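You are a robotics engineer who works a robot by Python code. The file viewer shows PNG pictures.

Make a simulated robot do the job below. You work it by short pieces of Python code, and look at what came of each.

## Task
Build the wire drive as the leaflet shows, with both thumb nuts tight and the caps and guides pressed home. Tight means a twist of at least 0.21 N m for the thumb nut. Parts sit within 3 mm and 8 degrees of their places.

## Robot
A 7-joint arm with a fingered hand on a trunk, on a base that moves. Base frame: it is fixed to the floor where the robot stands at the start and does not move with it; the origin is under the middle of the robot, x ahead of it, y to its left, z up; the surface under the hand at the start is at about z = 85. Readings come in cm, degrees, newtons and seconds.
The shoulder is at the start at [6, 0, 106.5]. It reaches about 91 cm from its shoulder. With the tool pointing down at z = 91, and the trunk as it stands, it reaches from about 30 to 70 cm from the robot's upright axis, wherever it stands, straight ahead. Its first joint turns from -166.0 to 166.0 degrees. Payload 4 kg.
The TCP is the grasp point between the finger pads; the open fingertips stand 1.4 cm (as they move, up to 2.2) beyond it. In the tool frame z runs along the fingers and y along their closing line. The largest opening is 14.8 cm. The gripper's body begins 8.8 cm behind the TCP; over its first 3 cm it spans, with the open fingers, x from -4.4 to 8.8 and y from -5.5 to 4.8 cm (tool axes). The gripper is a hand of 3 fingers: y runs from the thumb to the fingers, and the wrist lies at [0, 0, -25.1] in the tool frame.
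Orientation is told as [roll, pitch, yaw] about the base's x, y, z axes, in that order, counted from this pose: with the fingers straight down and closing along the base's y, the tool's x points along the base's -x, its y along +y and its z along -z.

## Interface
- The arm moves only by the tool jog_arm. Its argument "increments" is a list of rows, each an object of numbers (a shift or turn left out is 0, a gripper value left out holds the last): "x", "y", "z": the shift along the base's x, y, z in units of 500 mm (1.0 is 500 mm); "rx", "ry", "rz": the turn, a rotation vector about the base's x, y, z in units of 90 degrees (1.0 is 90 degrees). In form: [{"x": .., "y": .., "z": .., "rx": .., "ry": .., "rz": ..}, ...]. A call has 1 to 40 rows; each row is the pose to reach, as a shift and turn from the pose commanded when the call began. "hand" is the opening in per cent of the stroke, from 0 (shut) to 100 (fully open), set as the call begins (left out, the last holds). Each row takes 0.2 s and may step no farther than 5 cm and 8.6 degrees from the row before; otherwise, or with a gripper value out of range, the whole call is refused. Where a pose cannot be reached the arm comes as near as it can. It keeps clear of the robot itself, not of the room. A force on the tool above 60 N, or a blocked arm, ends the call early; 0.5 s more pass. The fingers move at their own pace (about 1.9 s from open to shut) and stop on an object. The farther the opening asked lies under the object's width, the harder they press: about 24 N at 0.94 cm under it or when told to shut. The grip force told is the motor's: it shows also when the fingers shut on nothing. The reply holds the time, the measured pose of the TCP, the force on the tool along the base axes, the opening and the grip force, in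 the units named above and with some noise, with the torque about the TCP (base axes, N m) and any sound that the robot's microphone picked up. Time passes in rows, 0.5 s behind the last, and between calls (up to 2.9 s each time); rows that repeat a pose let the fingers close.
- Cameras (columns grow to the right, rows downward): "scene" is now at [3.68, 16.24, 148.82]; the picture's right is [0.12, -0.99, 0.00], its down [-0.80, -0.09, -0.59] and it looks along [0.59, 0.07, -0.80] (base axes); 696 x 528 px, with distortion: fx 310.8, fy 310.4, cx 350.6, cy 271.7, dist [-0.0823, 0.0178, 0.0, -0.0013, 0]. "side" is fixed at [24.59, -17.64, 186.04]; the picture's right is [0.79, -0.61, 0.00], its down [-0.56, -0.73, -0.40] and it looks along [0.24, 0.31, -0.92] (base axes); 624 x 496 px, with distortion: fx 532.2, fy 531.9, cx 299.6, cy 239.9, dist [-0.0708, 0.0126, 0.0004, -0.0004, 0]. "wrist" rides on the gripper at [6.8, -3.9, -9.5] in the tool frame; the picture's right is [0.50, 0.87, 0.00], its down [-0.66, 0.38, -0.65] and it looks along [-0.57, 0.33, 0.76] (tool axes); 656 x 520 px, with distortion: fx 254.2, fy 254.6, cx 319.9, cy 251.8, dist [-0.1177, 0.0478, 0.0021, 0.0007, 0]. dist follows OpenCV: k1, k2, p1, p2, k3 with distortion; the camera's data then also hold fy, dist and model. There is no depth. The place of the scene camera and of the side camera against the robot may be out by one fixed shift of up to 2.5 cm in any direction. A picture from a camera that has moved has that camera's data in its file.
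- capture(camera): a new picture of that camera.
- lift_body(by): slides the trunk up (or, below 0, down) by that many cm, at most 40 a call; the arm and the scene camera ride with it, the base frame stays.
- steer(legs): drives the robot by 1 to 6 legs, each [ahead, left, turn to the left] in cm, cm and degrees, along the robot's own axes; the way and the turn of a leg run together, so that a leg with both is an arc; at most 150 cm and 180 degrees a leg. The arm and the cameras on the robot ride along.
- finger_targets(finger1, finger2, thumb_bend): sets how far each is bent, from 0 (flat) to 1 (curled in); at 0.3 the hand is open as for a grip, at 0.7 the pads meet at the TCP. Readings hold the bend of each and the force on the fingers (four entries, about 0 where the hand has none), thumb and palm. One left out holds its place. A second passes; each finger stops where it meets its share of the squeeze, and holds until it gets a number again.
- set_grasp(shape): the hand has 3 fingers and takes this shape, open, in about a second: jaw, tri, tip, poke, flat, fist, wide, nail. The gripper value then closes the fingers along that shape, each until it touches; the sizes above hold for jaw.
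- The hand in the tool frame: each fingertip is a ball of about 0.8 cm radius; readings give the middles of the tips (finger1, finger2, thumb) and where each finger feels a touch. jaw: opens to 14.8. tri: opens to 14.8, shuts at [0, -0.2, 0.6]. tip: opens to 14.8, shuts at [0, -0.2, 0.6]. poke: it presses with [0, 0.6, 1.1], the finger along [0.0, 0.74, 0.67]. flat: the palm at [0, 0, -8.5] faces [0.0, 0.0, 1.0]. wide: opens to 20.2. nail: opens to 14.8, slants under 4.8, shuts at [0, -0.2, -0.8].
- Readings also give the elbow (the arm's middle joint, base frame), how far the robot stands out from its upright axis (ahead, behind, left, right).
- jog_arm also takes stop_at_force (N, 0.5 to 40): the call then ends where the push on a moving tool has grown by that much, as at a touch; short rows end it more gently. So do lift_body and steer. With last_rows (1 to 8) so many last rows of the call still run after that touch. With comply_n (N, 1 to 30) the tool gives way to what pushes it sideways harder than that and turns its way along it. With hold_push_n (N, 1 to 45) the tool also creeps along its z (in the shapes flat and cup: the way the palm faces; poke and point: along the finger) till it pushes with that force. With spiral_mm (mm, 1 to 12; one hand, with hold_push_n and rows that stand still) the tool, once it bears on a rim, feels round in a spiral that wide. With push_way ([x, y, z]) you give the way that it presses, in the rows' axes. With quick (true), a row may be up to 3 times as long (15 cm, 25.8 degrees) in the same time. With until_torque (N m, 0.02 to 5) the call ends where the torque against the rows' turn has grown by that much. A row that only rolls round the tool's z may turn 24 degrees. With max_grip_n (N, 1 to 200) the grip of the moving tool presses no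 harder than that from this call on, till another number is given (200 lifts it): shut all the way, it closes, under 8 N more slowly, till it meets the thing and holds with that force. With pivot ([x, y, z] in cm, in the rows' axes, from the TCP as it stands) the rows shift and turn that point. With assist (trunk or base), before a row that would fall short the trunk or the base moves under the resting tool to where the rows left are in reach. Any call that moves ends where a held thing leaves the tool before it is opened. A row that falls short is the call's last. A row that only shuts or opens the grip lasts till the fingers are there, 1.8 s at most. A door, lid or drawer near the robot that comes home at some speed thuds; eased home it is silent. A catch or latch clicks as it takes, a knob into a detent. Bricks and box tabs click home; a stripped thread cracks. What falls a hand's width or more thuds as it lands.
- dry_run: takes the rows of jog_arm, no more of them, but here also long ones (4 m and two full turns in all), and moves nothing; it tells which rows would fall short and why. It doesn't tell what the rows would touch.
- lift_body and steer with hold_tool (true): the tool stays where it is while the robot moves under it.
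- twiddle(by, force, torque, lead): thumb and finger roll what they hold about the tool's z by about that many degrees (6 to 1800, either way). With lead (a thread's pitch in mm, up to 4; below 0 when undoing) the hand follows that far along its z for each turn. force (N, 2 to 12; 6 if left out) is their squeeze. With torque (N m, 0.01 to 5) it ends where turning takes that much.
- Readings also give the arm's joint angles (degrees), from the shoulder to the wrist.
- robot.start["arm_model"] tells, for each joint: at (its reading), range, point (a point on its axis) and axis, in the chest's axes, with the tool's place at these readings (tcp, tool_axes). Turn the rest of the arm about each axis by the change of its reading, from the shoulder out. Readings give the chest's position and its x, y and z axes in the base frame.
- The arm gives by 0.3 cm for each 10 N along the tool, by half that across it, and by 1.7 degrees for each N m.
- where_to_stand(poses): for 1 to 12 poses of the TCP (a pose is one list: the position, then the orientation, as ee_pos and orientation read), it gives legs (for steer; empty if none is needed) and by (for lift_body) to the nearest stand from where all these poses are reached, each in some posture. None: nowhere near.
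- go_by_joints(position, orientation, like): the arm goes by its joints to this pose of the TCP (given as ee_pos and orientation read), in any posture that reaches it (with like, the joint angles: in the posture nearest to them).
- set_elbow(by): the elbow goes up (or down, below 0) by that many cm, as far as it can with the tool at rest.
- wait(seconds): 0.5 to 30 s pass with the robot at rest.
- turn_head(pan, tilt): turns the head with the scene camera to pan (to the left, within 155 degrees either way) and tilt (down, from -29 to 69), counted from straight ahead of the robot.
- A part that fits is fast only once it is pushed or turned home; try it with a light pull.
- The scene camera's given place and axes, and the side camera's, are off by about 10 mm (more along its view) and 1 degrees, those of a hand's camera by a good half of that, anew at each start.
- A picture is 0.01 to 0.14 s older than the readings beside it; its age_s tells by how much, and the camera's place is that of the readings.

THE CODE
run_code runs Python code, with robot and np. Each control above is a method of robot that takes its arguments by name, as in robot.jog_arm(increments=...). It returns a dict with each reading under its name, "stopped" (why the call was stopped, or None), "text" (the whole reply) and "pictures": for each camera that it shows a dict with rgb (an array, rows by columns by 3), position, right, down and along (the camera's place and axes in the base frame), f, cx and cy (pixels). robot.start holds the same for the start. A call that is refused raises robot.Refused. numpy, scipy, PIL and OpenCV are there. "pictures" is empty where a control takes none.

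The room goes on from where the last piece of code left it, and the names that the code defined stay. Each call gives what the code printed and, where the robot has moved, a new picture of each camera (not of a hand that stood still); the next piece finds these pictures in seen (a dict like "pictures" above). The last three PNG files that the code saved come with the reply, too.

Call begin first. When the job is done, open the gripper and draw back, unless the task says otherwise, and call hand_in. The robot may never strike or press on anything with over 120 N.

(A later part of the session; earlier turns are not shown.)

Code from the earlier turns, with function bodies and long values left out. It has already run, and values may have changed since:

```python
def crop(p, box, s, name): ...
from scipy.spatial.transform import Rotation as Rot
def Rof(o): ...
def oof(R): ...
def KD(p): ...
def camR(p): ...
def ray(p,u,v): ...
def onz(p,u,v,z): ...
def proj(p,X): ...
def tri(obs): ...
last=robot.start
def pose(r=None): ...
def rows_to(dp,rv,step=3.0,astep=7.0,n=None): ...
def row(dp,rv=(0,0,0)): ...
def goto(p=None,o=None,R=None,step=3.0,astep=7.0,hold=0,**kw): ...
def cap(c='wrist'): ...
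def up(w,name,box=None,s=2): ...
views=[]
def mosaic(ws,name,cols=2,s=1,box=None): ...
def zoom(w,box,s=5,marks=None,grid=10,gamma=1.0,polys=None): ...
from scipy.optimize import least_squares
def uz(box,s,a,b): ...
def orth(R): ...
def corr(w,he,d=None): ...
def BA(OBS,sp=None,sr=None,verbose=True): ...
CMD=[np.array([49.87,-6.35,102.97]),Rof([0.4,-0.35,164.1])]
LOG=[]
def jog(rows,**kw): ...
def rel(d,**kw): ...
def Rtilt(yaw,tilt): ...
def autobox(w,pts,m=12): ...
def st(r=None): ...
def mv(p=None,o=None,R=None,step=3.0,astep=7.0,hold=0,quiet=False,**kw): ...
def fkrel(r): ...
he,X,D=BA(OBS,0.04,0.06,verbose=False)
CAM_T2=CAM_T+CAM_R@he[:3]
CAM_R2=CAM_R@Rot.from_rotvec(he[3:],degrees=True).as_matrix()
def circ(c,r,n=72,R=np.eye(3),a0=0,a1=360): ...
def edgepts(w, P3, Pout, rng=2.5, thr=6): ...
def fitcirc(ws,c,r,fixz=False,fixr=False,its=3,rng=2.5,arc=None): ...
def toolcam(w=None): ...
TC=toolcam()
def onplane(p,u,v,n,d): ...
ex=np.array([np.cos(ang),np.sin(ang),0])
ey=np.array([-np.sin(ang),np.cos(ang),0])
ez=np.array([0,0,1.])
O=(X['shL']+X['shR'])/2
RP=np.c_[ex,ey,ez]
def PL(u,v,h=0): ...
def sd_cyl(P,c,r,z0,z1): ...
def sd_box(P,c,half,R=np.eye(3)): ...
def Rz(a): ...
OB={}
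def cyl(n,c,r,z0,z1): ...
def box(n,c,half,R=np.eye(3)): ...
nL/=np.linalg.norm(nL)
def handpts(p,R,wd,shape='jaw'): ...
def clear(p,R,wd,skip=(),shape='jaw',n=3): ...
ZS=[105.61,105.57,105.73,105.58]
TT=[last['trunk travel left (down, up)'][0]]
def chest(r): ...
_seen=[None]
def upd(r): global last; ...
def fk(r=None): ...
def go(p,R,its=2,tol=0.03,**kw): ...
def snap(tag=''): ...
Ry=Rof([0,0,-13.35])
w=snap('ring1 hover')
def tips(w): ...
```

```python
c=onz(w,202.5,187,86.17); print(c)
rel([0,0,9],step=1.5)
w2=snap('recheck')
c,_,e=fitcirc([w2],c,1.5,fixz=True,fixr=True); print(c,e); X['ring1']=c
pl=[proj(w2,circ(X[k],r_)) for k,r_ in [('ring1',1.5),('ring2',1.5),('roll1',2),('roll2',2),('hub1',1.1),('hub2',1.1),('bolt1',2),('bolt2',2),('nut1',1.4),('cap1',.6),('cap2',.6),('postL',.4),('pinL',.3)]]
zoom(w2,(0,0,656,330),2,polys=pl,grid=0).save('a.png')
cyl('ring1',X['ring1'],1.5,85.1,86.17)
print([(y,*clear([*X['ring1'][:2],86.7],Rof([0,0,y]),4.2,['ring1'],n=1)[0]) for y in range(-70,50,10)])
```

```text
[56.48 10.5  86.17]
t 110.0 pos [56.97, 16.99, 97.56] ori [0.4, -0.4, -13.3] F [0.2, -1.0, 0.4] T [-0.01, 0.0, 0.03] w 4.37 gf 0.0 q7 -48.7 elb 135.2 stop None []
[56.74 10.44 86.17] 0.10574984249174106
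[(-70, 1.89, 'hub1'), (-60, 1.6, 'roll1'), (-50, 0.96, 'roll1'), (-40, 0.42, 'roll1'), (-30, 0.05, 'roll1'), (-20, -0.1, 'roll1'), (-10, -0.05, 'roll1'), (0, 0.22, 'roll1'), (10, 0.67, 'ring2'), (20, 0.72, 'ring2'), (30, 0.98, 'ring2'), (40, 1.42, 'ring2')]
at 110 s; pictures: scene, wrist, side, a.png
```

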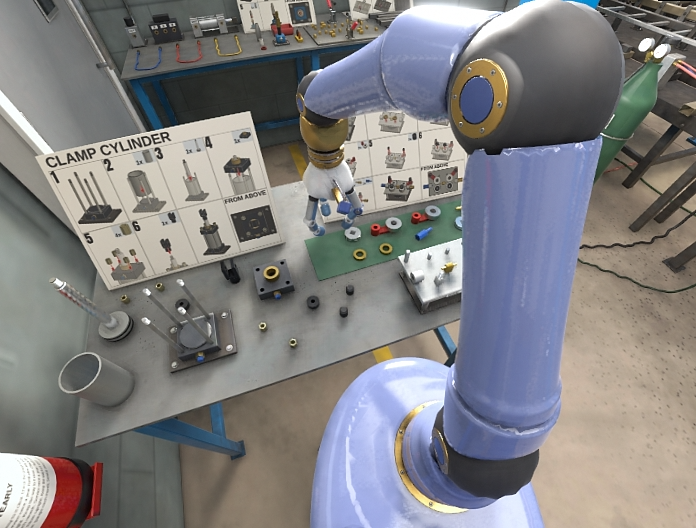

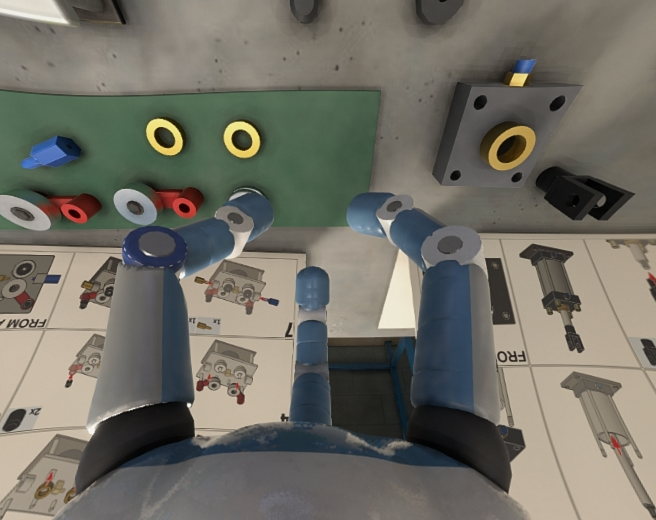

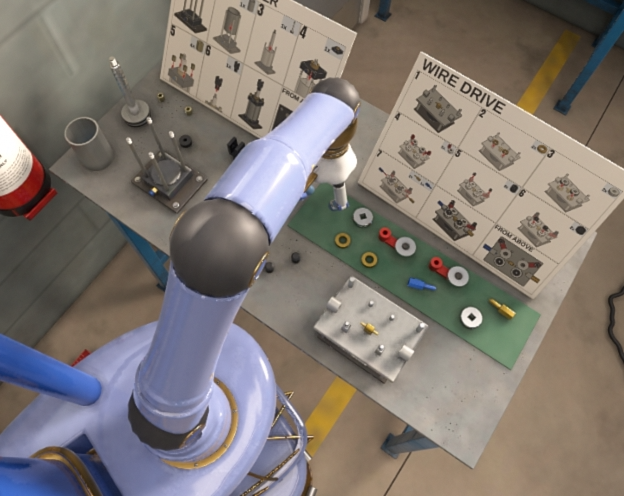

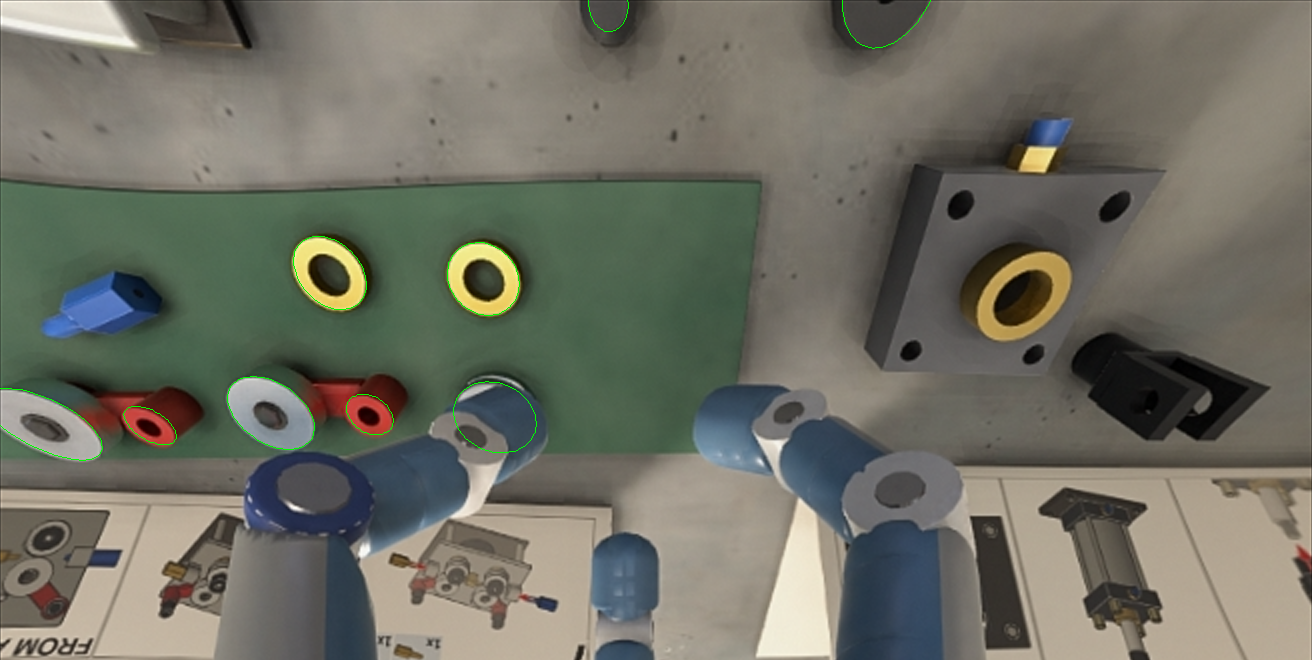

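```python
def go(p,R,its=3,tol=0.04,gain=0.7,step=1.5,**kw):
    p=np.array(p,float)
    mv(p,R=R,quiet=True,hold=1,step=step,**kw)
    for i in range(its+1):
        upd(robot.wait(seconds=0.5))
        p1,R1=fk(); dp=p-p1; rv=Rot.from_matrix(R@R1.T).as_rotvec(degrees=True)
        if (np.linalg.norm(dp)<tol and np.linalg.norm(rv)<0.15) or i==its: break
        mv(CMD[0]+dp*gain,R=Rot.from_rotvec(rv*gain,degrees=True).as_matrix()@CMD[1],quiet=True,hold=1)
    print('go:',i,'at',p1,'err',p1-p,'ori',oof(R1),'F',last['mean force'],'w',last['grip_width'],'q7',last['joint angles'][6],last['stopped'])
Rg=Rof([0,0,-70])
mv([*X['ring1'][:2],95],R=Rg)
go([*X['ring1'][:2],88.6],Rg,step=0.8)
w=snap('ring1 hover')
print(fitcirc([w],X['ring1'],1.5,fixz=True,fixr=True), fitcirc([w,w2],X['ring1'],1.5))
zoom(w,(200,160,430,340),4,polys=[proj(w,circ(X['ring1'],1.5)),proj(w,circ(X['ring1'],.86))],marks=proj(w,tips(w))).save('a.png')
```

```text
t 112.6 pos [56.59, 10.44, 95.08] ori [-0.1, 0.1, -70.0] F [-1.1, 0.1, 0.1] T [-0.01, 0.01, 0.0] w 4.37 gf 0.0 q7 -4.1 elb 135.78 stop None []
go: 3 at [56.67 10.43 88.58] err [-0.07 -0.01 -0.02] ori [  0.16  -0.09 -70.17] F [-0.01, -0.54, 0.03] w 4.37 q7 -2.9 None
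(array([56.67, 10.54, 86.17]), 1.5, 0.09991064549193569) (array([56.89, 10.34, 85.72]), np.float64(1.5522500280559803), 0.10629569986799656)
at 119 s; pictures: scene, wrist, side, a.png
```

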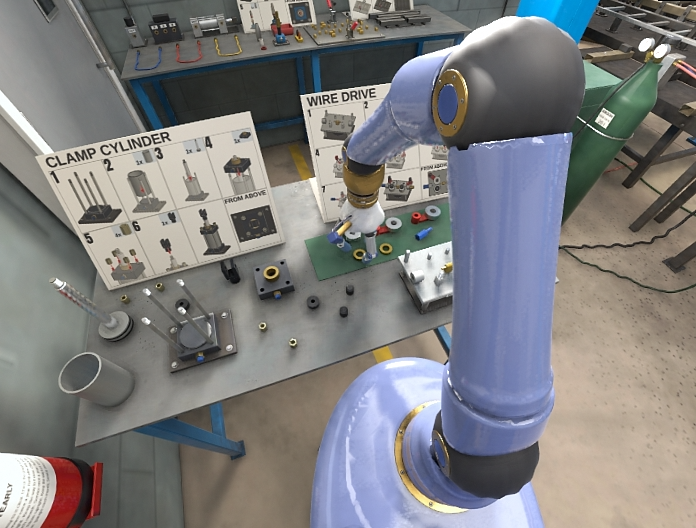

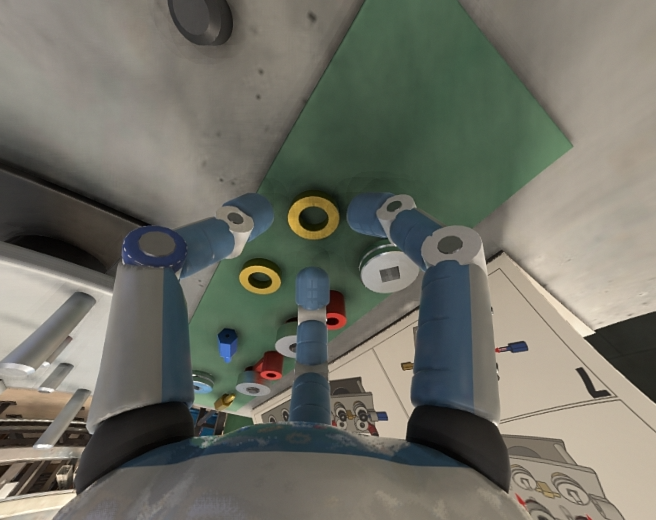

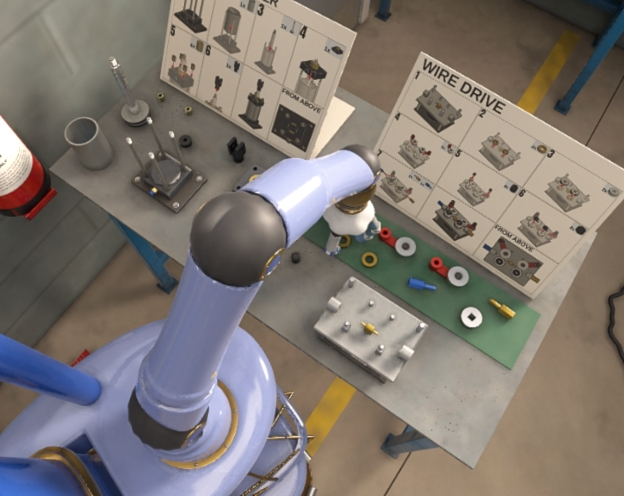

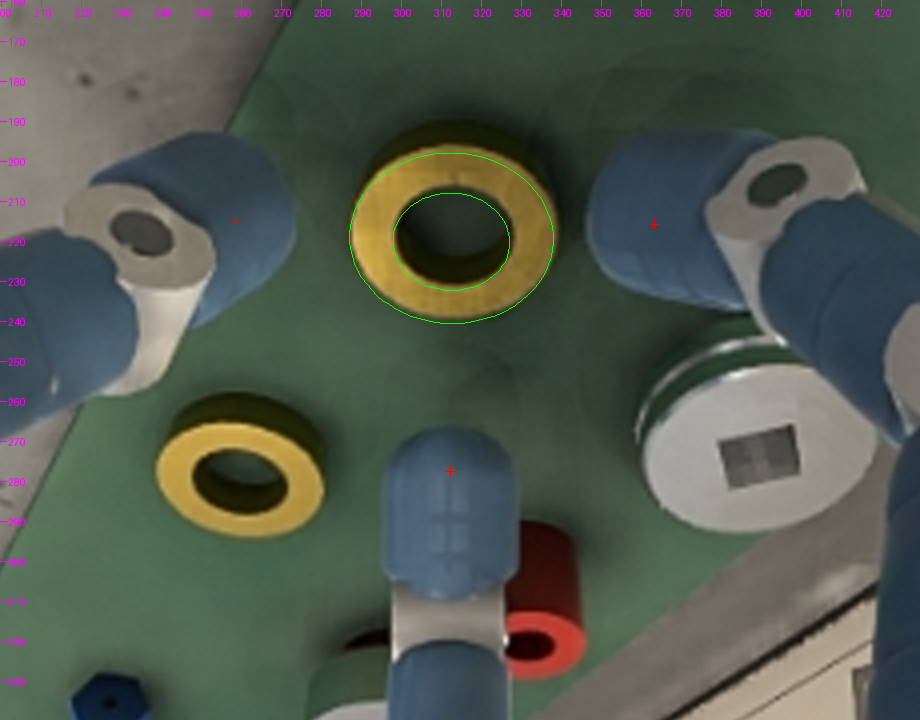

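```python
def down(d,f=2.5,step=0.15,vec=(0,0,-1),**kw):
    c0=CMD[0].copy(); R0_=CMD[1].copy(); p0,Rf=fk()
    r=jog(rows_to(np.array(vec)*d,(0,0,0),step=step),stop_at_force=f,**kw)
    upd(robot.wait(seconds=0.5)); p1,R1=fk()
    if r['stopped']: CMD[0]=c0+np.array(vec)*((p1-p0)@np.array(vec)); CMD[1]=R0_
    print('down:',r['stopped'],'| at',p1,'ori',oof(R1),'F',last['mean force'],'T',last['wrist_torque'],'ff',last['finger forces'],'w',last['grip_width'])
    st(r); return r
r=down(2.3)
print(r['text'])
w=snap()
zoom(w,(200,160,430,340),4).save('a.png')
```

```text
down: stopped in row 14: the force on the tool changed by as much as was asked; the commanded pose now lies on the row's line, as far along as the tool got | at [56.58 10.5  86.85] ori [  0.16  -0.11 -70.19] F [-0.27, 0.32, 0.39] T [-0.02, 0.0, -0.03] ff [0.2, 0.0, 0.0, 0.1, 0.0, 0.0] w 4.6
t 122.5 pos [56.55, 10.57, 86.75] ori [0.2, -0.1, -70.2] F [0.9, -0.2, 0.5] T [0.04, 0.0, -0.01] w 4.56 gf 0.1 q7 -2.5 elb 133.24 stop stopped in row 14: the force on the tool changed by as much as was asked; the commanded pose now lies on the row's line, as far along as the tool got ['touch: [[2.57, 1.28, 1.6], -, -]', "stopped in row 14: the force on the tool changed by as much as was asked; the commanded pose now lies on the row's line, as far along as the tool got"]
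time: 122.5
ee_pos: [56.55, 10.57, 86.75]
orientation: [0.2, -0.1, -70.2]
ft_force: [0.9, -0.2, 0.5]
wrist_torque: [0.04, 0.0, -0.01]
grip_width: 4.56
grip_force: 0.1
shape: jaw
bend: [0.58, 0.58, 0.57]
finger forces: [0.3, 0.1, 0.1, 0.0, 0.0, 0.0]
fingertips: [[2.61, 1.53, 0.52], [-2.61, 1.52, 0.64], [-0.03, -3.0, 0.49]]
touch: [[2.57, 1.28, 1.6], -, -]
joint angles: [-9.6, 28.8, 5.4, 109.1, -4.0, 42.1, -2.5]
elbow: [32.91, 3.5, 133.24]
joints allow a turn about the tool's z of: [230.0, -220.0]
trunk travel left (down, up): [-49.1, 9.9]
robot x, y, heading: [8.21, 0.12, -0.2]
stands out: [54.4, 32.3, 32.9, 26.1]
chest position: [8.06, -0.09, 105.64]
chest axes: [[1.0, 0.0, -0.0001], [0.0, 1.0, -0.0001], [0.0001, 0.0001, 1.0]]
head pan, tilt: [-3.1, 54.9]
stopped in row 14: the force on the tool changed by as much as was asked; the commanded pose now lies on the row's line, as far along as the tool got
at 123 s; pictures: scene, wrist, side, a.png
```

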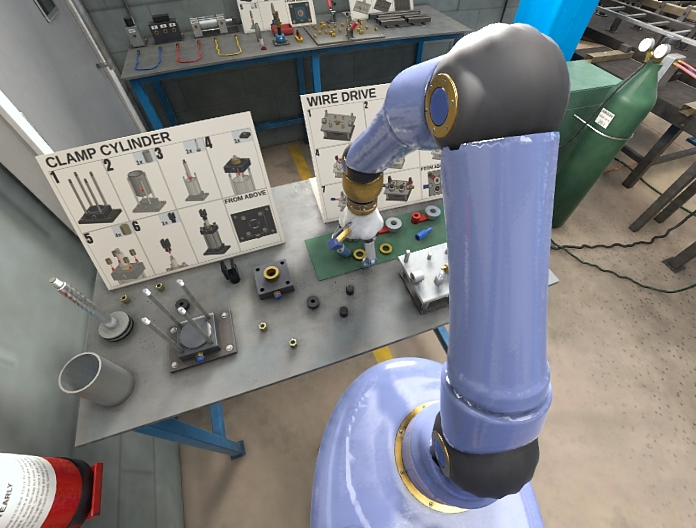

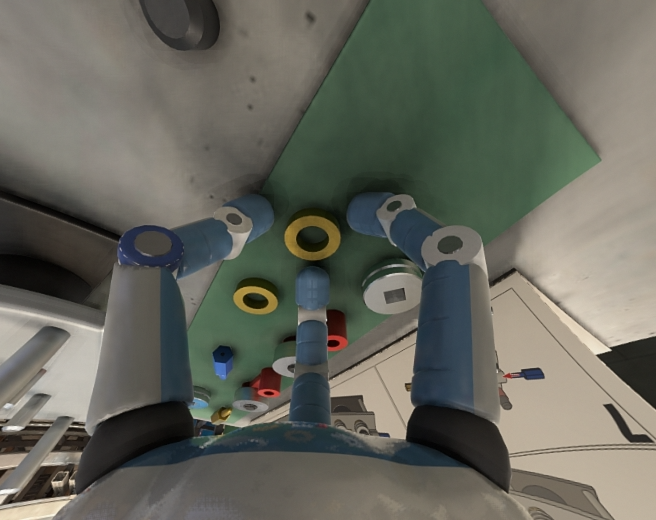

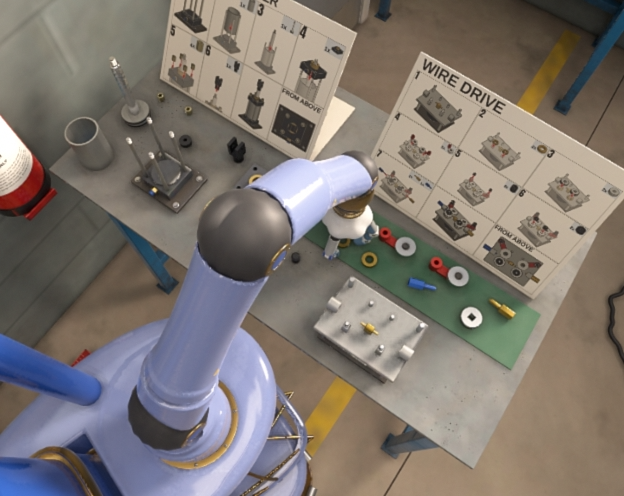

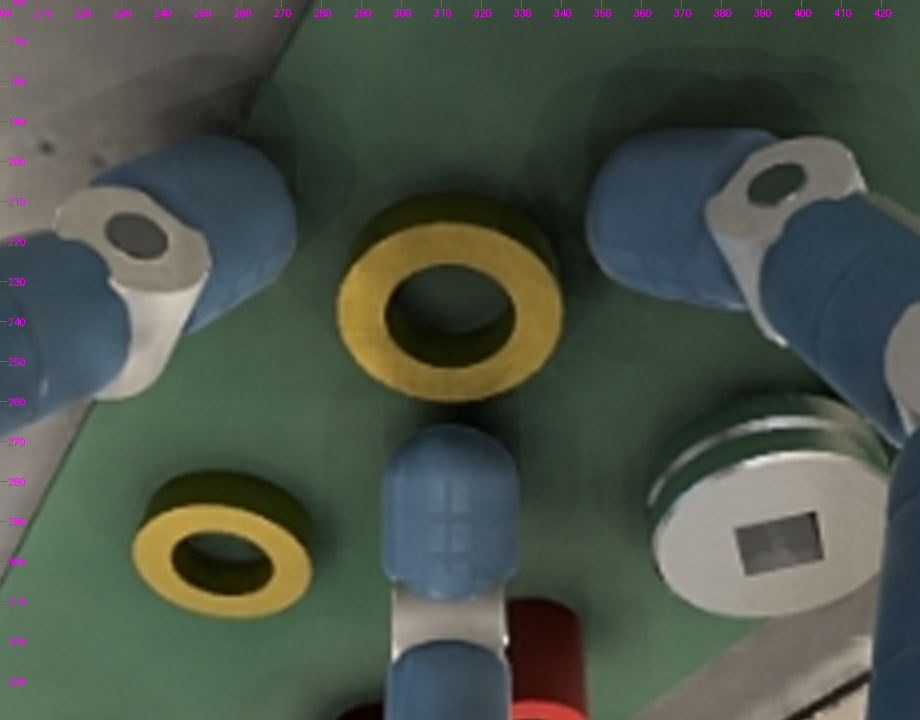

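```python
def grip(hand=0,f=7,n=6,**kw):
    r=jog([row([0,0,0])]*n,hand=hand,max_grip_n=f,**kw); st(); print('ff',r['finger forces'],'tips',r['fingertips'],'bend',r['bend']); return r
r=grip(0,7)
w=snap(); st(); print(last['finger forces'],last['fingertips'])
zoom(w,(230,170,400,320),6).save('a.png')
```

```text
t 125.6 pos [56.73, 10.58, 86.88] ori [0.3, -0.1, -70.2] F [-0.6, 0.3, 2.0] T [-0.02, -0.02, 0.0] w 2.56 gf 7.0 q7 -2.5 elb 133.24 stop None ['mean force: [-0.07, 0.33, 0.98]', 'touch: [[1.28, 0.72, 0.83], [-1.16, 0.7, 0.76], [0.03, -1.54, 0.81]]']
ff [6.4, 6.1, 0.1, 0.0, 4.9, 0.0] tips [[1.69, 1.0, 0.56], [-1.6, 0.97, 0.64], [0.0, -2.01, 0.48]] bend [0.64, 0.64, 0.63]
t 126.1 pos [56.73, 10.58, 86.88] ori [0.3, -0.1, -70.2] F [0.0, -0.2, 2.1] T [-0.03, -0.02, -0.01] w 2.56 gf 7.6 q7 -2.5 elb 133.24 stop None ['mean force: [-0.15, 0.02, 1.67]', 'touch: [[1.32, 0.74, 0.79], [-1.18, 0.65, 0.82], [0.03, -1.55, 0.81]]']
[6.4, 5.9, 0.1, 0.1, 4.9, 0.1] [[1.69, 1.0, 0.56], [-1.6, 0.97, 0.64], [0.0, -2.01, 0.48]]
at 126 s; pictures: scene, wrist, side, a.png
```

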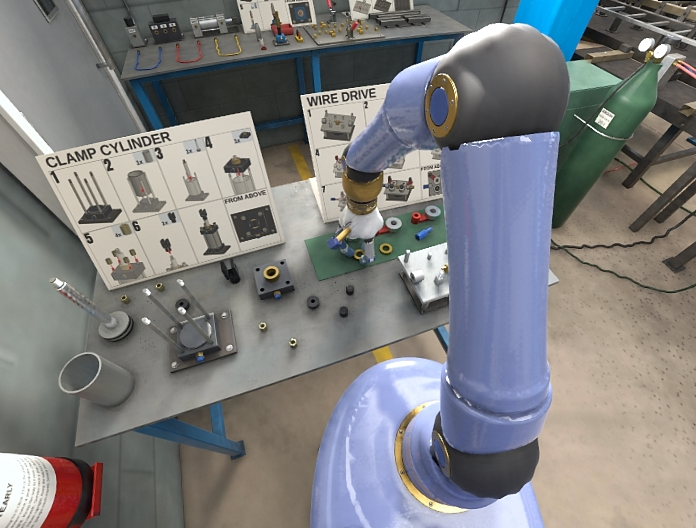

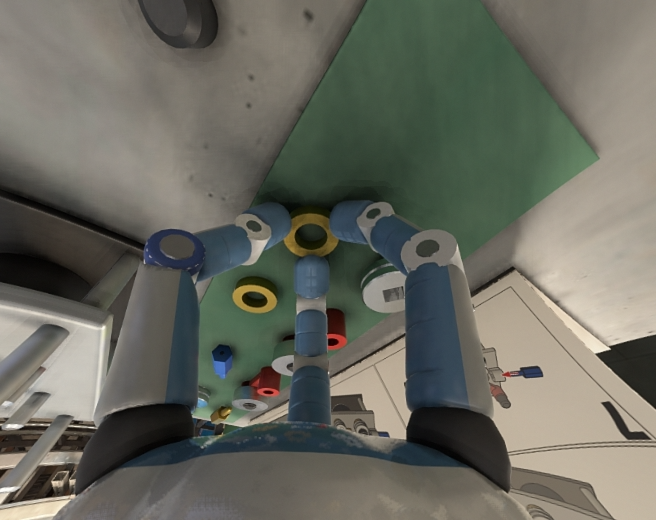

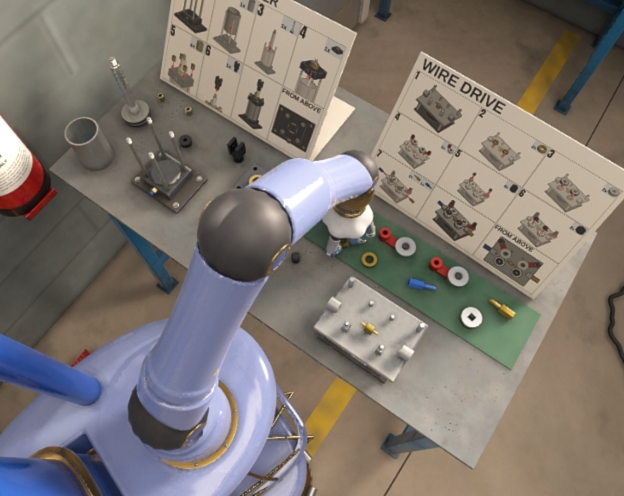

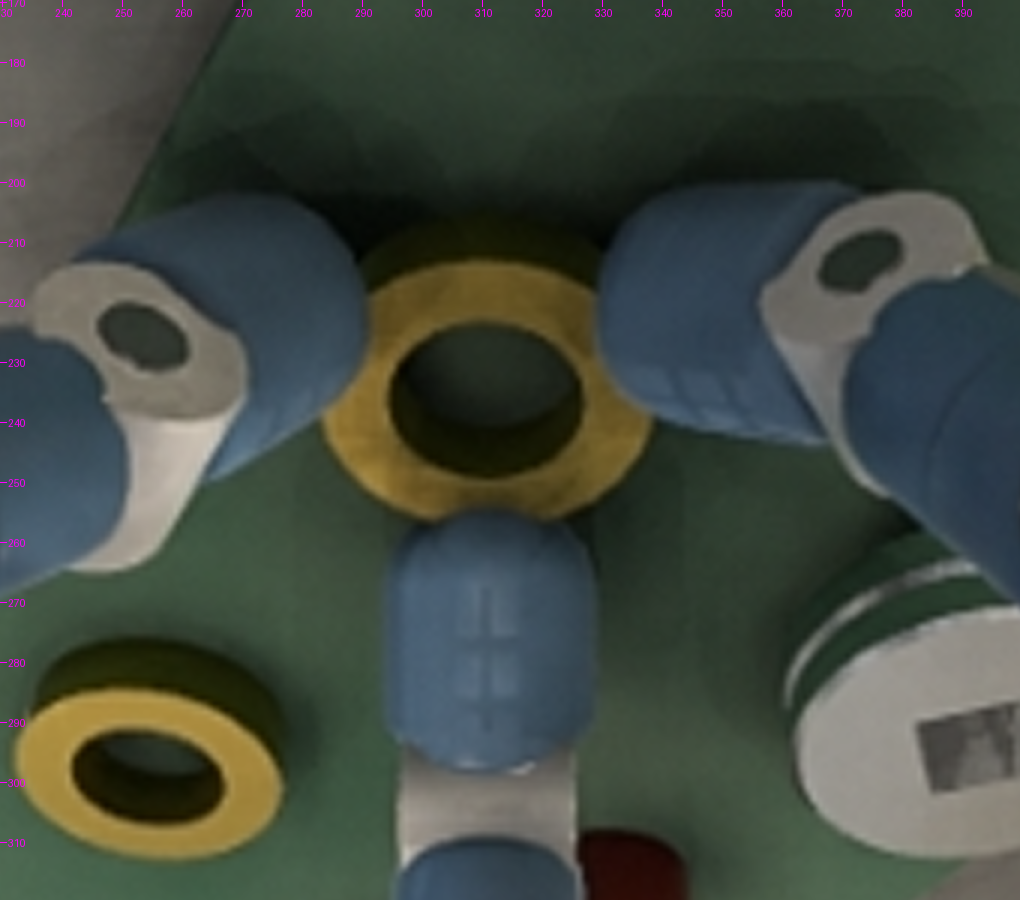

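```python
rel([0,0,2.4],step=0.6)
w=snap(); st(); print(last['finger forces'],last['fingertips'])
def intool(w): 
    q=toolcam(w); return q
def fitcirc3(ws,c,r,R=np.eye(3),its=3,rng=2.5,arcs=((0,355),),fixr=True,tilt=True):
    # circle with free tilt; ws cameras, returns centre, normal
    x=np.array([*c,0,0.]); 
    def crv(x,rr,a0,a1): return circ(x[:3],rr,R=Rot.from_rotvec([x[3],x[4],0],degrees=True).as_matrix()@R,a0=a0,a1=a1,n=max(8,int((a1-a0)/5)))
    rl=np.atleast_1d(r); 
    for it in range(its):
        E=[(w,rr,a0,a1,*edgepts(w,crv(x,rr,a0,a1),crv(x,rr*1.1,a0,a1),rng if it==0 else 1.5)) for w in ws for rr,ar in zip(rl,arcs) for a0,a1 in np.atleast_2d(ar)]
        def res(y): return np.concatenate([((proj(w,crv(y,rr,a0,a1))-p)*n).sum(1)[ok] for w,rr,a0,a1,p,n,ok,g in E]+[y[3:]*(0.02 if tilt else 10),[(y[2]-c[2])*zpr]])
        s=least_squares(res,x,loss='cauchy',f_scale=0.3); x=s.x
    return x,float(np.median(np.abs(s.fun))),len(s.fun)
zpr=10
x,e,n_=fitcirc3([intool(w)],[0,0,0.8],[1.5,0.865],arcs=[[(-50,-5),(70,115),(185,235)],[(0,355)]]); print(x,e,n_)
zpr=0.1
x2,e,n_=fitcirc3([intool(w)],[0,0,0.8],[1.5,0.865],arcs=[[(-50,-5),(70,115),(185,235)],[(0,355)]]); print(x2,e,n_)
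Rt=Rot.from_rotvec([x[3],x[4],0],degrees=True).as_matrix()
zoom(w,(230,170,400,320),6,polys=[proj(TC,circ(x[:3],r_,R=Rt)) for r_ in (1.5,.865)]).save('a.png')
```

```text
t 127.4 pos [56.77, 10.6, 89.41] ori [0.3, -0.1, -70.2] F [-0.4, 0.2, -0.1] T [-0.01, 0.04, 0.0] w 2.38 gf 6.6 q7 -3.0 elb 134.18 stop None ['touch: [[0.9, 0.4, 0.74], [-1.25, 0.53, 1.22], [-0.18, -1.79, 1.31]]']
t 127.9 pos [56.77, 10.61, 89.37] ori [0.3, -0.1, -70.2] F [0.7, -0.1, -0.9] T [0.01, -0.01, 0.0] w 2.38 gf 6.5 q7 -3.0 elb 134.4 stop None ['mean force: [-0.18, -0.02, -0.3]', 'touch: [[0.96, 0.36, 0.71], [-1.35, 0.47, 1.32], [-0.28, -1.77, 1.27]]']
[4.2, 4.2, 0.0, 0.0, 3.8, 0.1] [[1.31, 0.66, 0.39], [-1.39, 0.69, 0.54], [0.02, -1.84, 0.49]]
[ -0.13  -0.07   0.8  -15.09  13.42] 0.4608501111666593 57
[ -0.28   0.01   1.02 -16.91  12.99] 0.37044844649901604 54
at 128 s; pictures: scene, wrist, side, a.png
```

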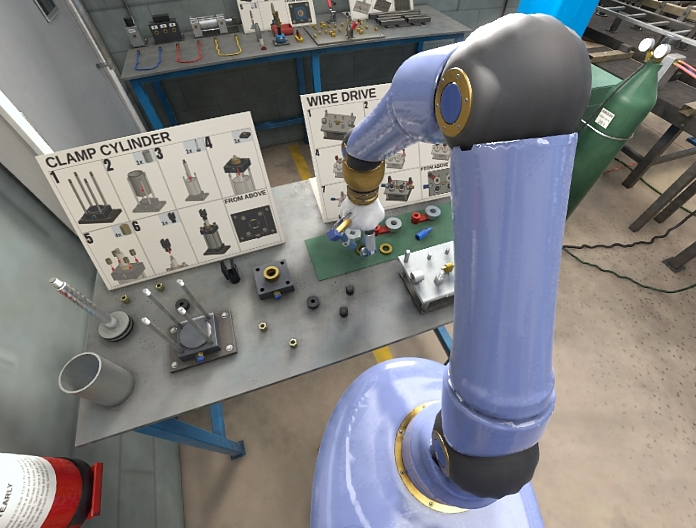

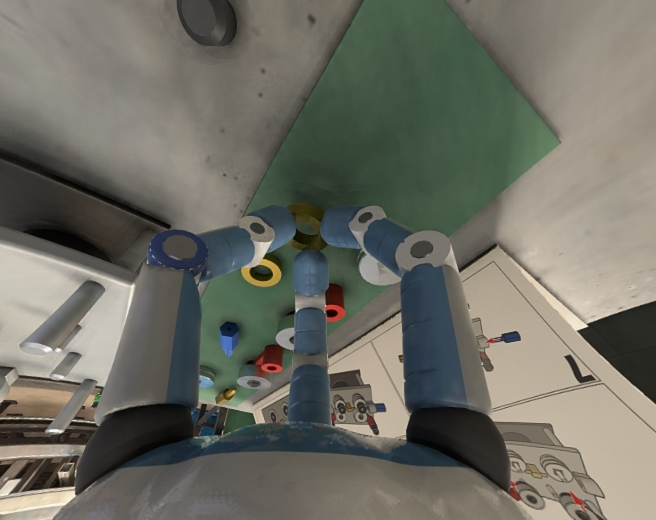

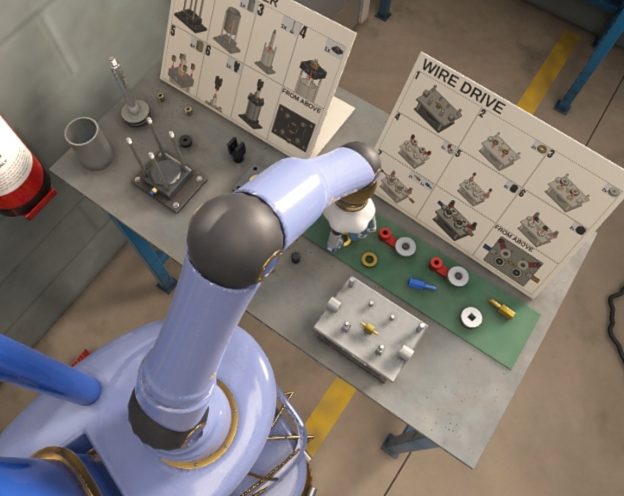

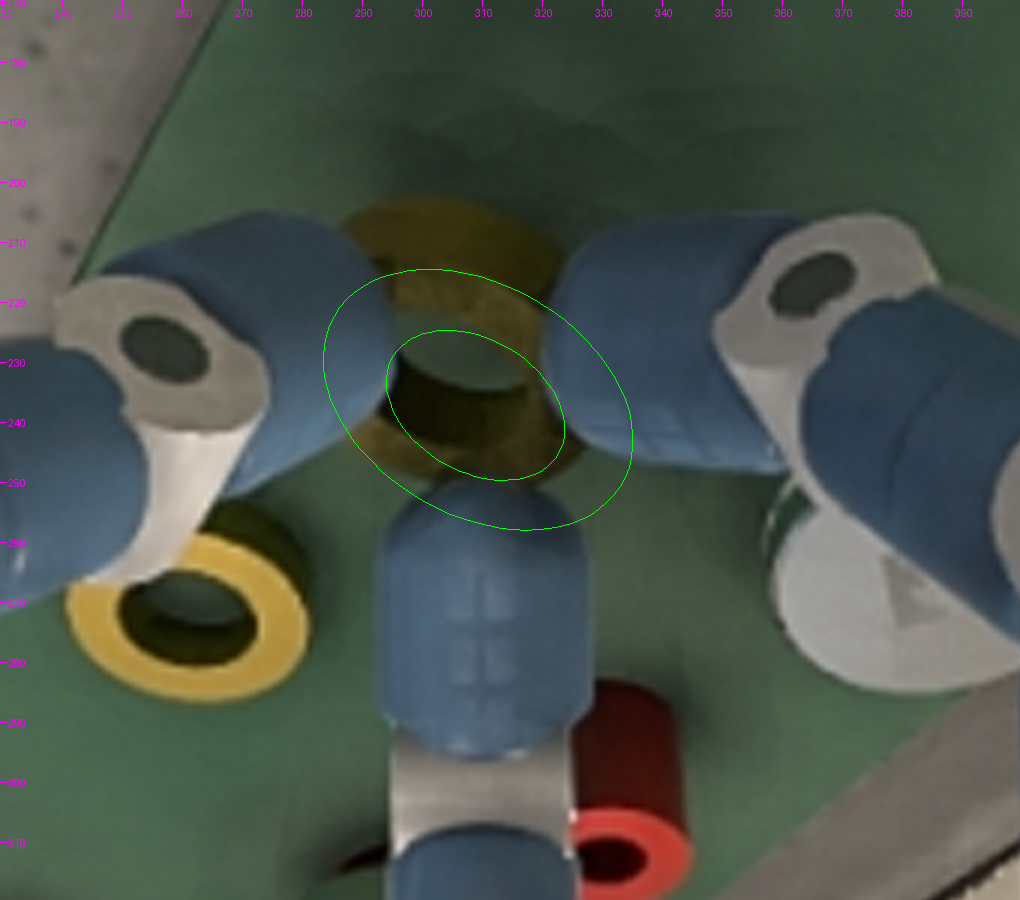

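```python
r=down(2.2,f=2,step=0.2)
r=grip(30,7,n=3)
rel([0,0,2.5],step=0.8)
w=snap()
c=onz(w,312,205,86.1)
zoom(w,(230,150,400,320),5,polys=[proj(w,circ(X['ring1'],1.5))]).save('a.png')
```

```text
down: stopped in row 10: the force on the tool changed by as much as was asked; the commanded pose now lies on the row's line, as far along as the tool got | at [56.71 10.44 87.61] ori [  0.17  -0.11 -70.2 ] F [-0.24, -0.17, 0.41] T [0.01, 0.02, 0.02] ff [1.2, 0.0, 0.0, 0.0, 1.0, 0.0] w 0.61
t 130.4 pos [56.64, 10.45, 87.55] ori [0.3, -0.1, -70.2] F [-0.5, 0.3, 0.5] T [0.02, 0.0, 0.02] w 1.82 gf 7.0 q7 -2.7 elb 133.71 stop stopped in row 10: the force on the tool changed by as much as was asked; the commanded pose now lies on the row's line, as far along as the tool got ["stopped in row 10: the force on the tool changed by as much as was asked; the commanded pose now lies on the row's line, as far along as the tool got"]
t 132.4 pos [56.67, 10.5, 87.76] ori [0.3, -0.1, -70.2] F [0.3, 0.1, -0.4] T [-0.01, 0.01, 0.01] w 4.39 gf 0.0 q7 -2.7 elb 133.82 stop None ['mean force: [-0.08, 0.02, 0.11]']
ff [0.0, 0.0, 0.1, 0.0, 0.0, 0.0] tips [[2.63, 1.47, 0.6], [-2.68, 1.44, 0.65], [-0.01, -2.94, 0.54]] bend [0.58, 0.58, 0.58]
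t 133.6 pos [56.59, 10.47, 90.16] ori [0.3, -0.1, -70.2] F [-0.4, -0.1, -0.1] T [-0.03, 0.01, -0.03] w 4.4 gf 0.0 q7 -3.0 elb 134.55 stop None []
at 134 s; pictures: scene, wrist, side, a.png
```

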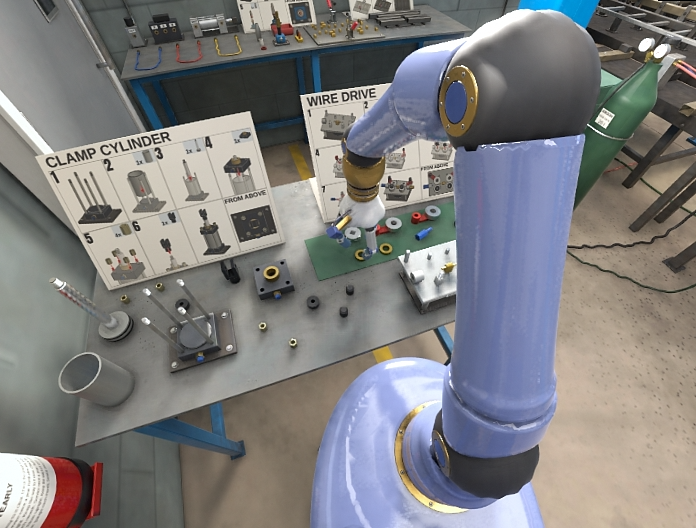

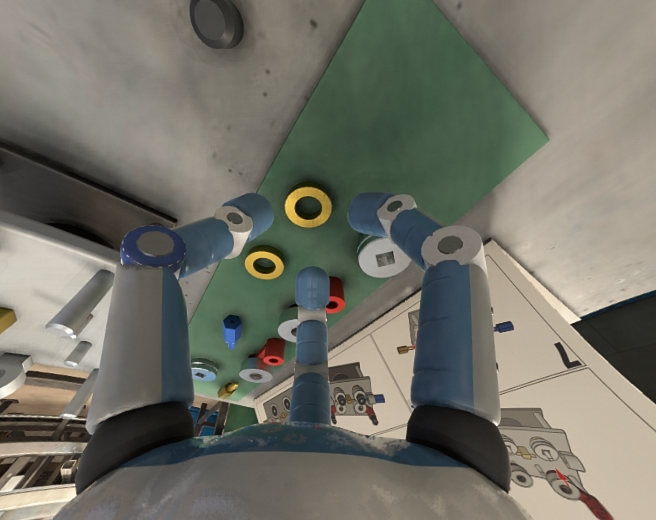

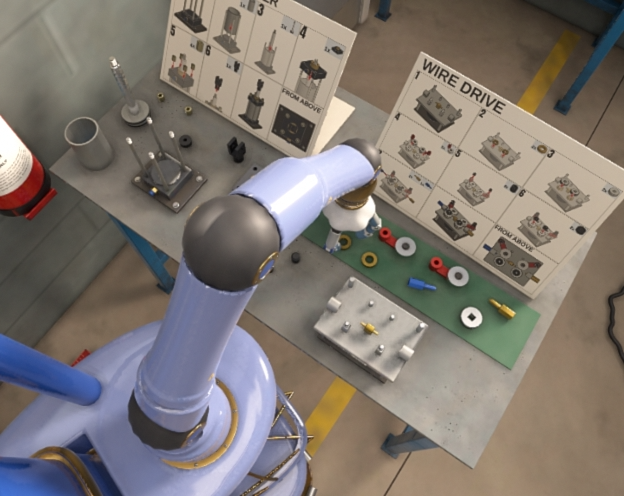

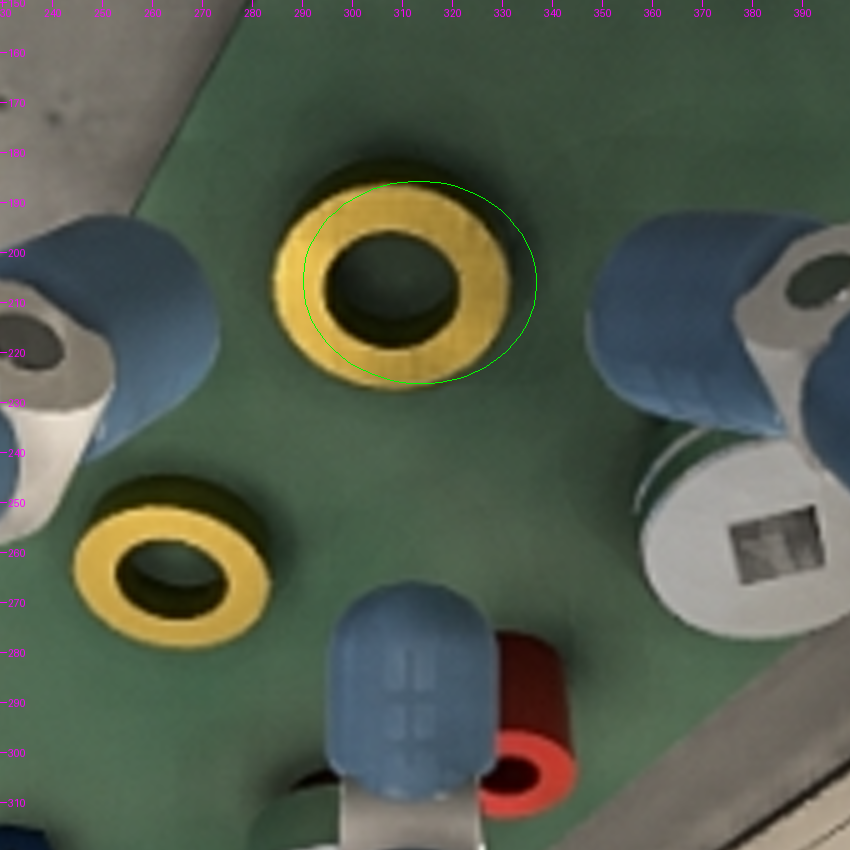

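```python
c,_,e=fitcirc([w],onz(w,308,206.5,86.08),1.5,fixz=True,fixr=True); print(c,e); X['ring1']=c; cyl('ring1',c,1.5,85.1,86.1)
rel([0,0,9],step=2)
r=upd(robot.set_grasp(shape='nail'))
r=grip(27,7,n=3)
print([(y,*clear([*X['ring1'][:2],85.45],Rof([0,0,y]),4.0,['ring1'],'nail',n=1)[0]) for y in range(-100,30,10)])
print([(y,*clear([*X['ring2'][:2],85.45],Rof([0,0,y]),4.0,['ring1','ring2'],'nail',n=1)[0]) for y in range(-70,50,10)])
for s,nm in [(1,'L'),(-1,'R')]:
    print(nm,[(y,*clear(PL(0,3.5*s,0.2),Rof([0,0,y]),3.6,['plate','sh'+nm],'nail',n=1)[0]) for y in range(-73,50,10)])
w=snap(); zoom(w,(170,160,460,340),4,marks=proj(w,tips(w))).save('a.png')
```

```text
[56.57 10.09 86.08] 0.20801427900647712
t 135.6 pos [56.57, 10.49, 99.17] ori [0.3, -0.1, -70.2] F [-0.2, -0.3, 0.0] T [-0.04, 0.01, -0.01] w 4.4 gf 0.1 q7 -4.1 elb 136.62 stop None []
t 139.7 pos [56.55, 10.48, 99.13] ori [0.3, -0.1, -70.2] F [-0.4, -1.1, 0.9] T [0.01, -0.02, 0.02] w 3.99 gf 0.1 q7 -4.0 elb 136.62 stop None ['mean force: [0.0, 0.12, 0.01]']
ff [0.0, 0.1, 0.1, 0.0, 0.1, 0.0] tips [[2.42, 1.43, -0.8], [-2.41, 1.37, -0.74], [0.09, -2.81, -0.73]] bend [0.64, 0.64, 0.53]
[(-100, -0.25, 'ring2'), (-90, -0.08, 'ring2'), (-80, 0.5, 'ring2'), (-70, 0.98, 'hub1'), (-60, 0.68, 'hub1'), (-50, 0.85, 'hub1'), (-40, 0.09, 'roll1'), (-30, -0.61, 'roll1'), (-20, -0.77, 'roll1'), (-10, -0.77, 'roll1'), (0, -0.6, 'roll1'), (10, -0.26, 'ring2'), (20, -0.25, 'ring2')]
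[(-70, -0.85, 'plate'), (-60, -0.69, 'bolt1'), (-50, -0.88, 'bolt1'), (-40, -0.61, 'bolt1'), (-30, 0.01, 'hub1'), (-20, -0.86, 'hub1'), (-10, -1.18, 'hub1'), (0, -0.82, 'hub1'), (10, 0.05, 'hub1'), (20, 0.97, 'hub1'), (30, 0.3, 'plate'), (40, -0.74, 'plate')]
L [(-73, -1.79, 'bossL'), (-63, -1.53, 'bossL'), (-53, -0.87, 'bossL'), (-43, -0.31, 'tube'), (-33, 0.16, 'tube'), (-23, 0.11, 'pinL'), (-13, 0.53, 'pinL'), (-3, 0.58, 'shR'), (7, -0.33, 'shR'), (17, -0.73, 'shR'), (27, -0.67, 'bossL'), (37, -1.24, 'bossL'), (47, -1.79, 'bossL')]
R [(-73, -1.77, 'bossR'), (-63, -1.2, 'bossR'), (-53, -0.63, 'bossR'), (-43, -0.73, 'shL'), (-33, -0.28, 'shL'), (-23, 0.65, 'shL'), (-13, 0.48, 'pinR'), (-3, 0.1, 'pinR'), (7, 0.12, 'tube'), (17, -0.35, 'tube'), (27, -0.93, 'bossR'), (37, -1.55, 'bossR'), (47, -1.77, 'bossR')]
at 140 s; pictures: scene, wrist, side, a.png
```

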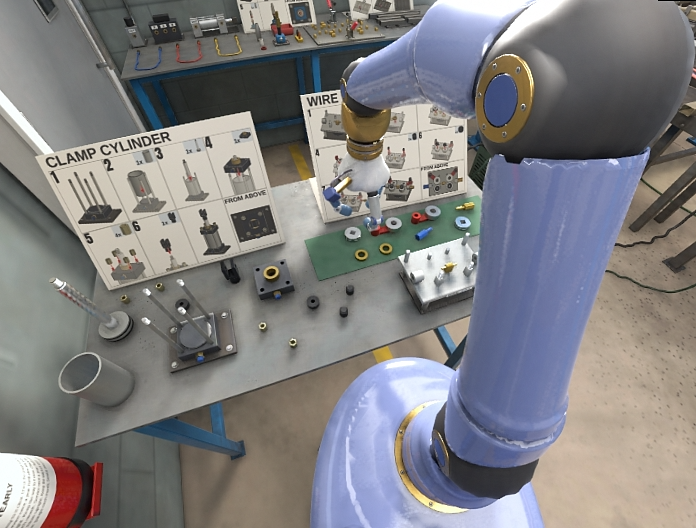

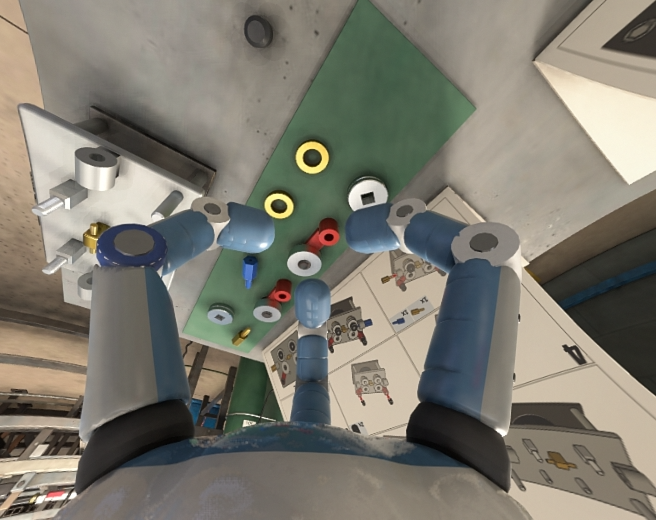

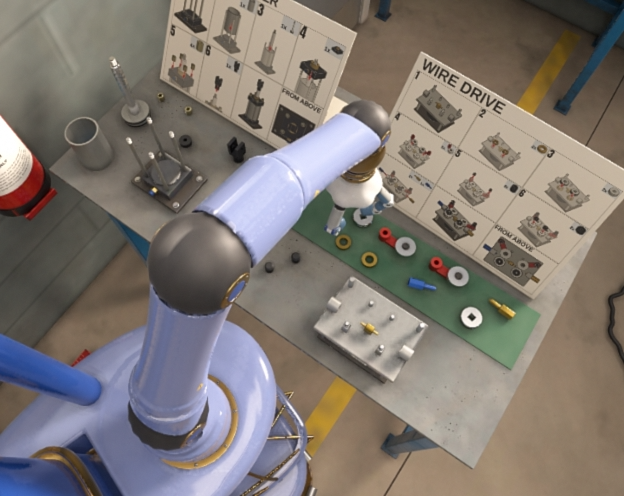

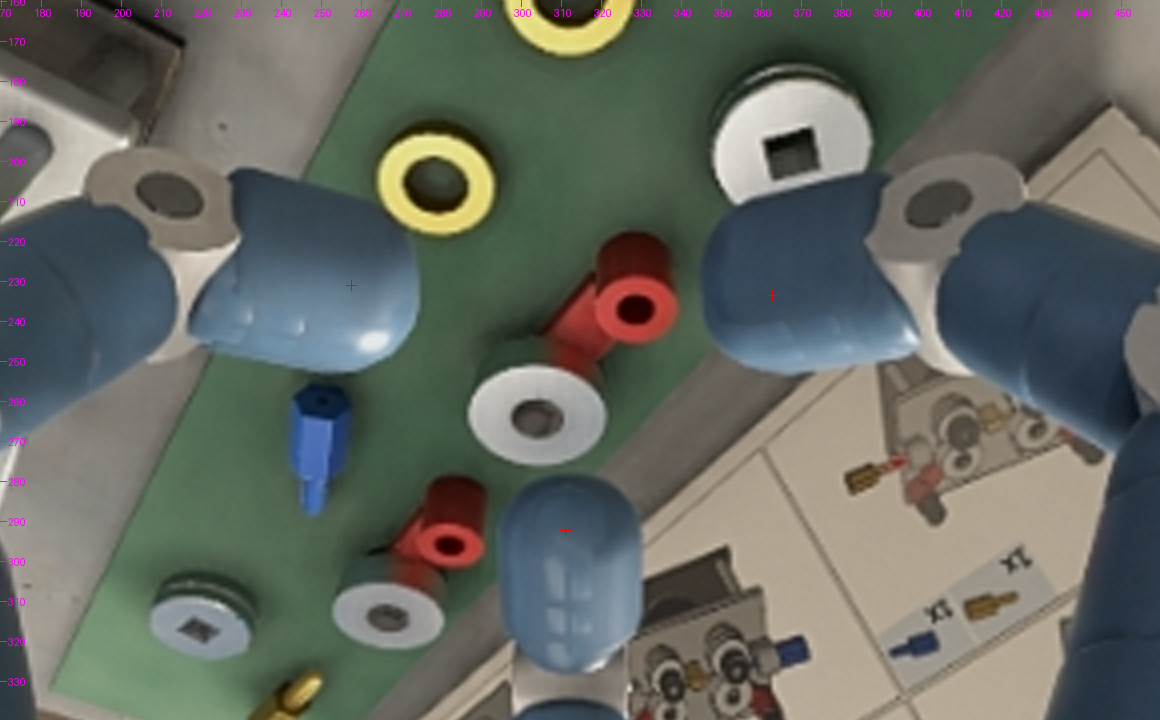

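```python
c,_,e=fitcirc([w],X['ring1'],1.5,fixz=True,fixr=True); print(c,e)
X['ring1']=np.array([56.5,10.17,86.08]) if np.linalg.norm(c-[56.5,10.17,86.08])<0.1 else c
go([*X['ring1'][:2],87.4],Rof([0,0,-70]),step=1.0,its=2)
w=snap(); c,_,e=fitcirc([w],X['ring1'],1.5,fixz=True,fixr=True); print(c,e)
assert np.linalg.norm(c[:2]-fk()[0][:2])<0.3
r=down(2.4,f=3)
w=snap(); zoom(w,(200,170,430,330),5,marks=proj(w,tips(w))).save('a.png')
```

```text
[56.6  10.06 86.08] 0.19889378340818342
go: 2 at [56.52 10.1  87.31] err [-0.08  0.04 -0.09] ori [ -0.04  -0.06 -69.98] F [-0.11, 0.23, -0.13] w 3.99 q7 -3.3 None
[56.53 10.09 86.08] 0.20949415944992872
down: stopped in row 16: the force on the tool changed by as much as was asked; the commanded pose now lies on the row's line, as far along as the tool got | at [56.54 10.23 85.31] ori [  0.08  -0.02 -70.  ] F [0.03, 0.04, 1.54] T [0.03, 0.01, 0.0] ff [1.2, 0.1, 0.0, 0.0, 0.2, 0.0] w 3.98
t 150.2 pos [56.57, 10.12, 85.29] ori [0.0, -0.1, -70.2] F [-0.3, 0.0, 2.1] T [0.05, -0.04, 0.04] w 3.98 gf 0.1 q7 -2.9 elb 132.89 stop stopped in row 16: the force on the tool changed by as much as was asked; the commanded pose now lies on the row's line, as far along as the tool got ['touch: [[2.07, 1.11, -0.05], -, -]', "stopped in row 16: the force on the tool changed by as much as was asked; the commanded pose now lies on the row's line, as far along as the tool got"]
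at 151 s; pictures: scene, wrist, side, a.png
```

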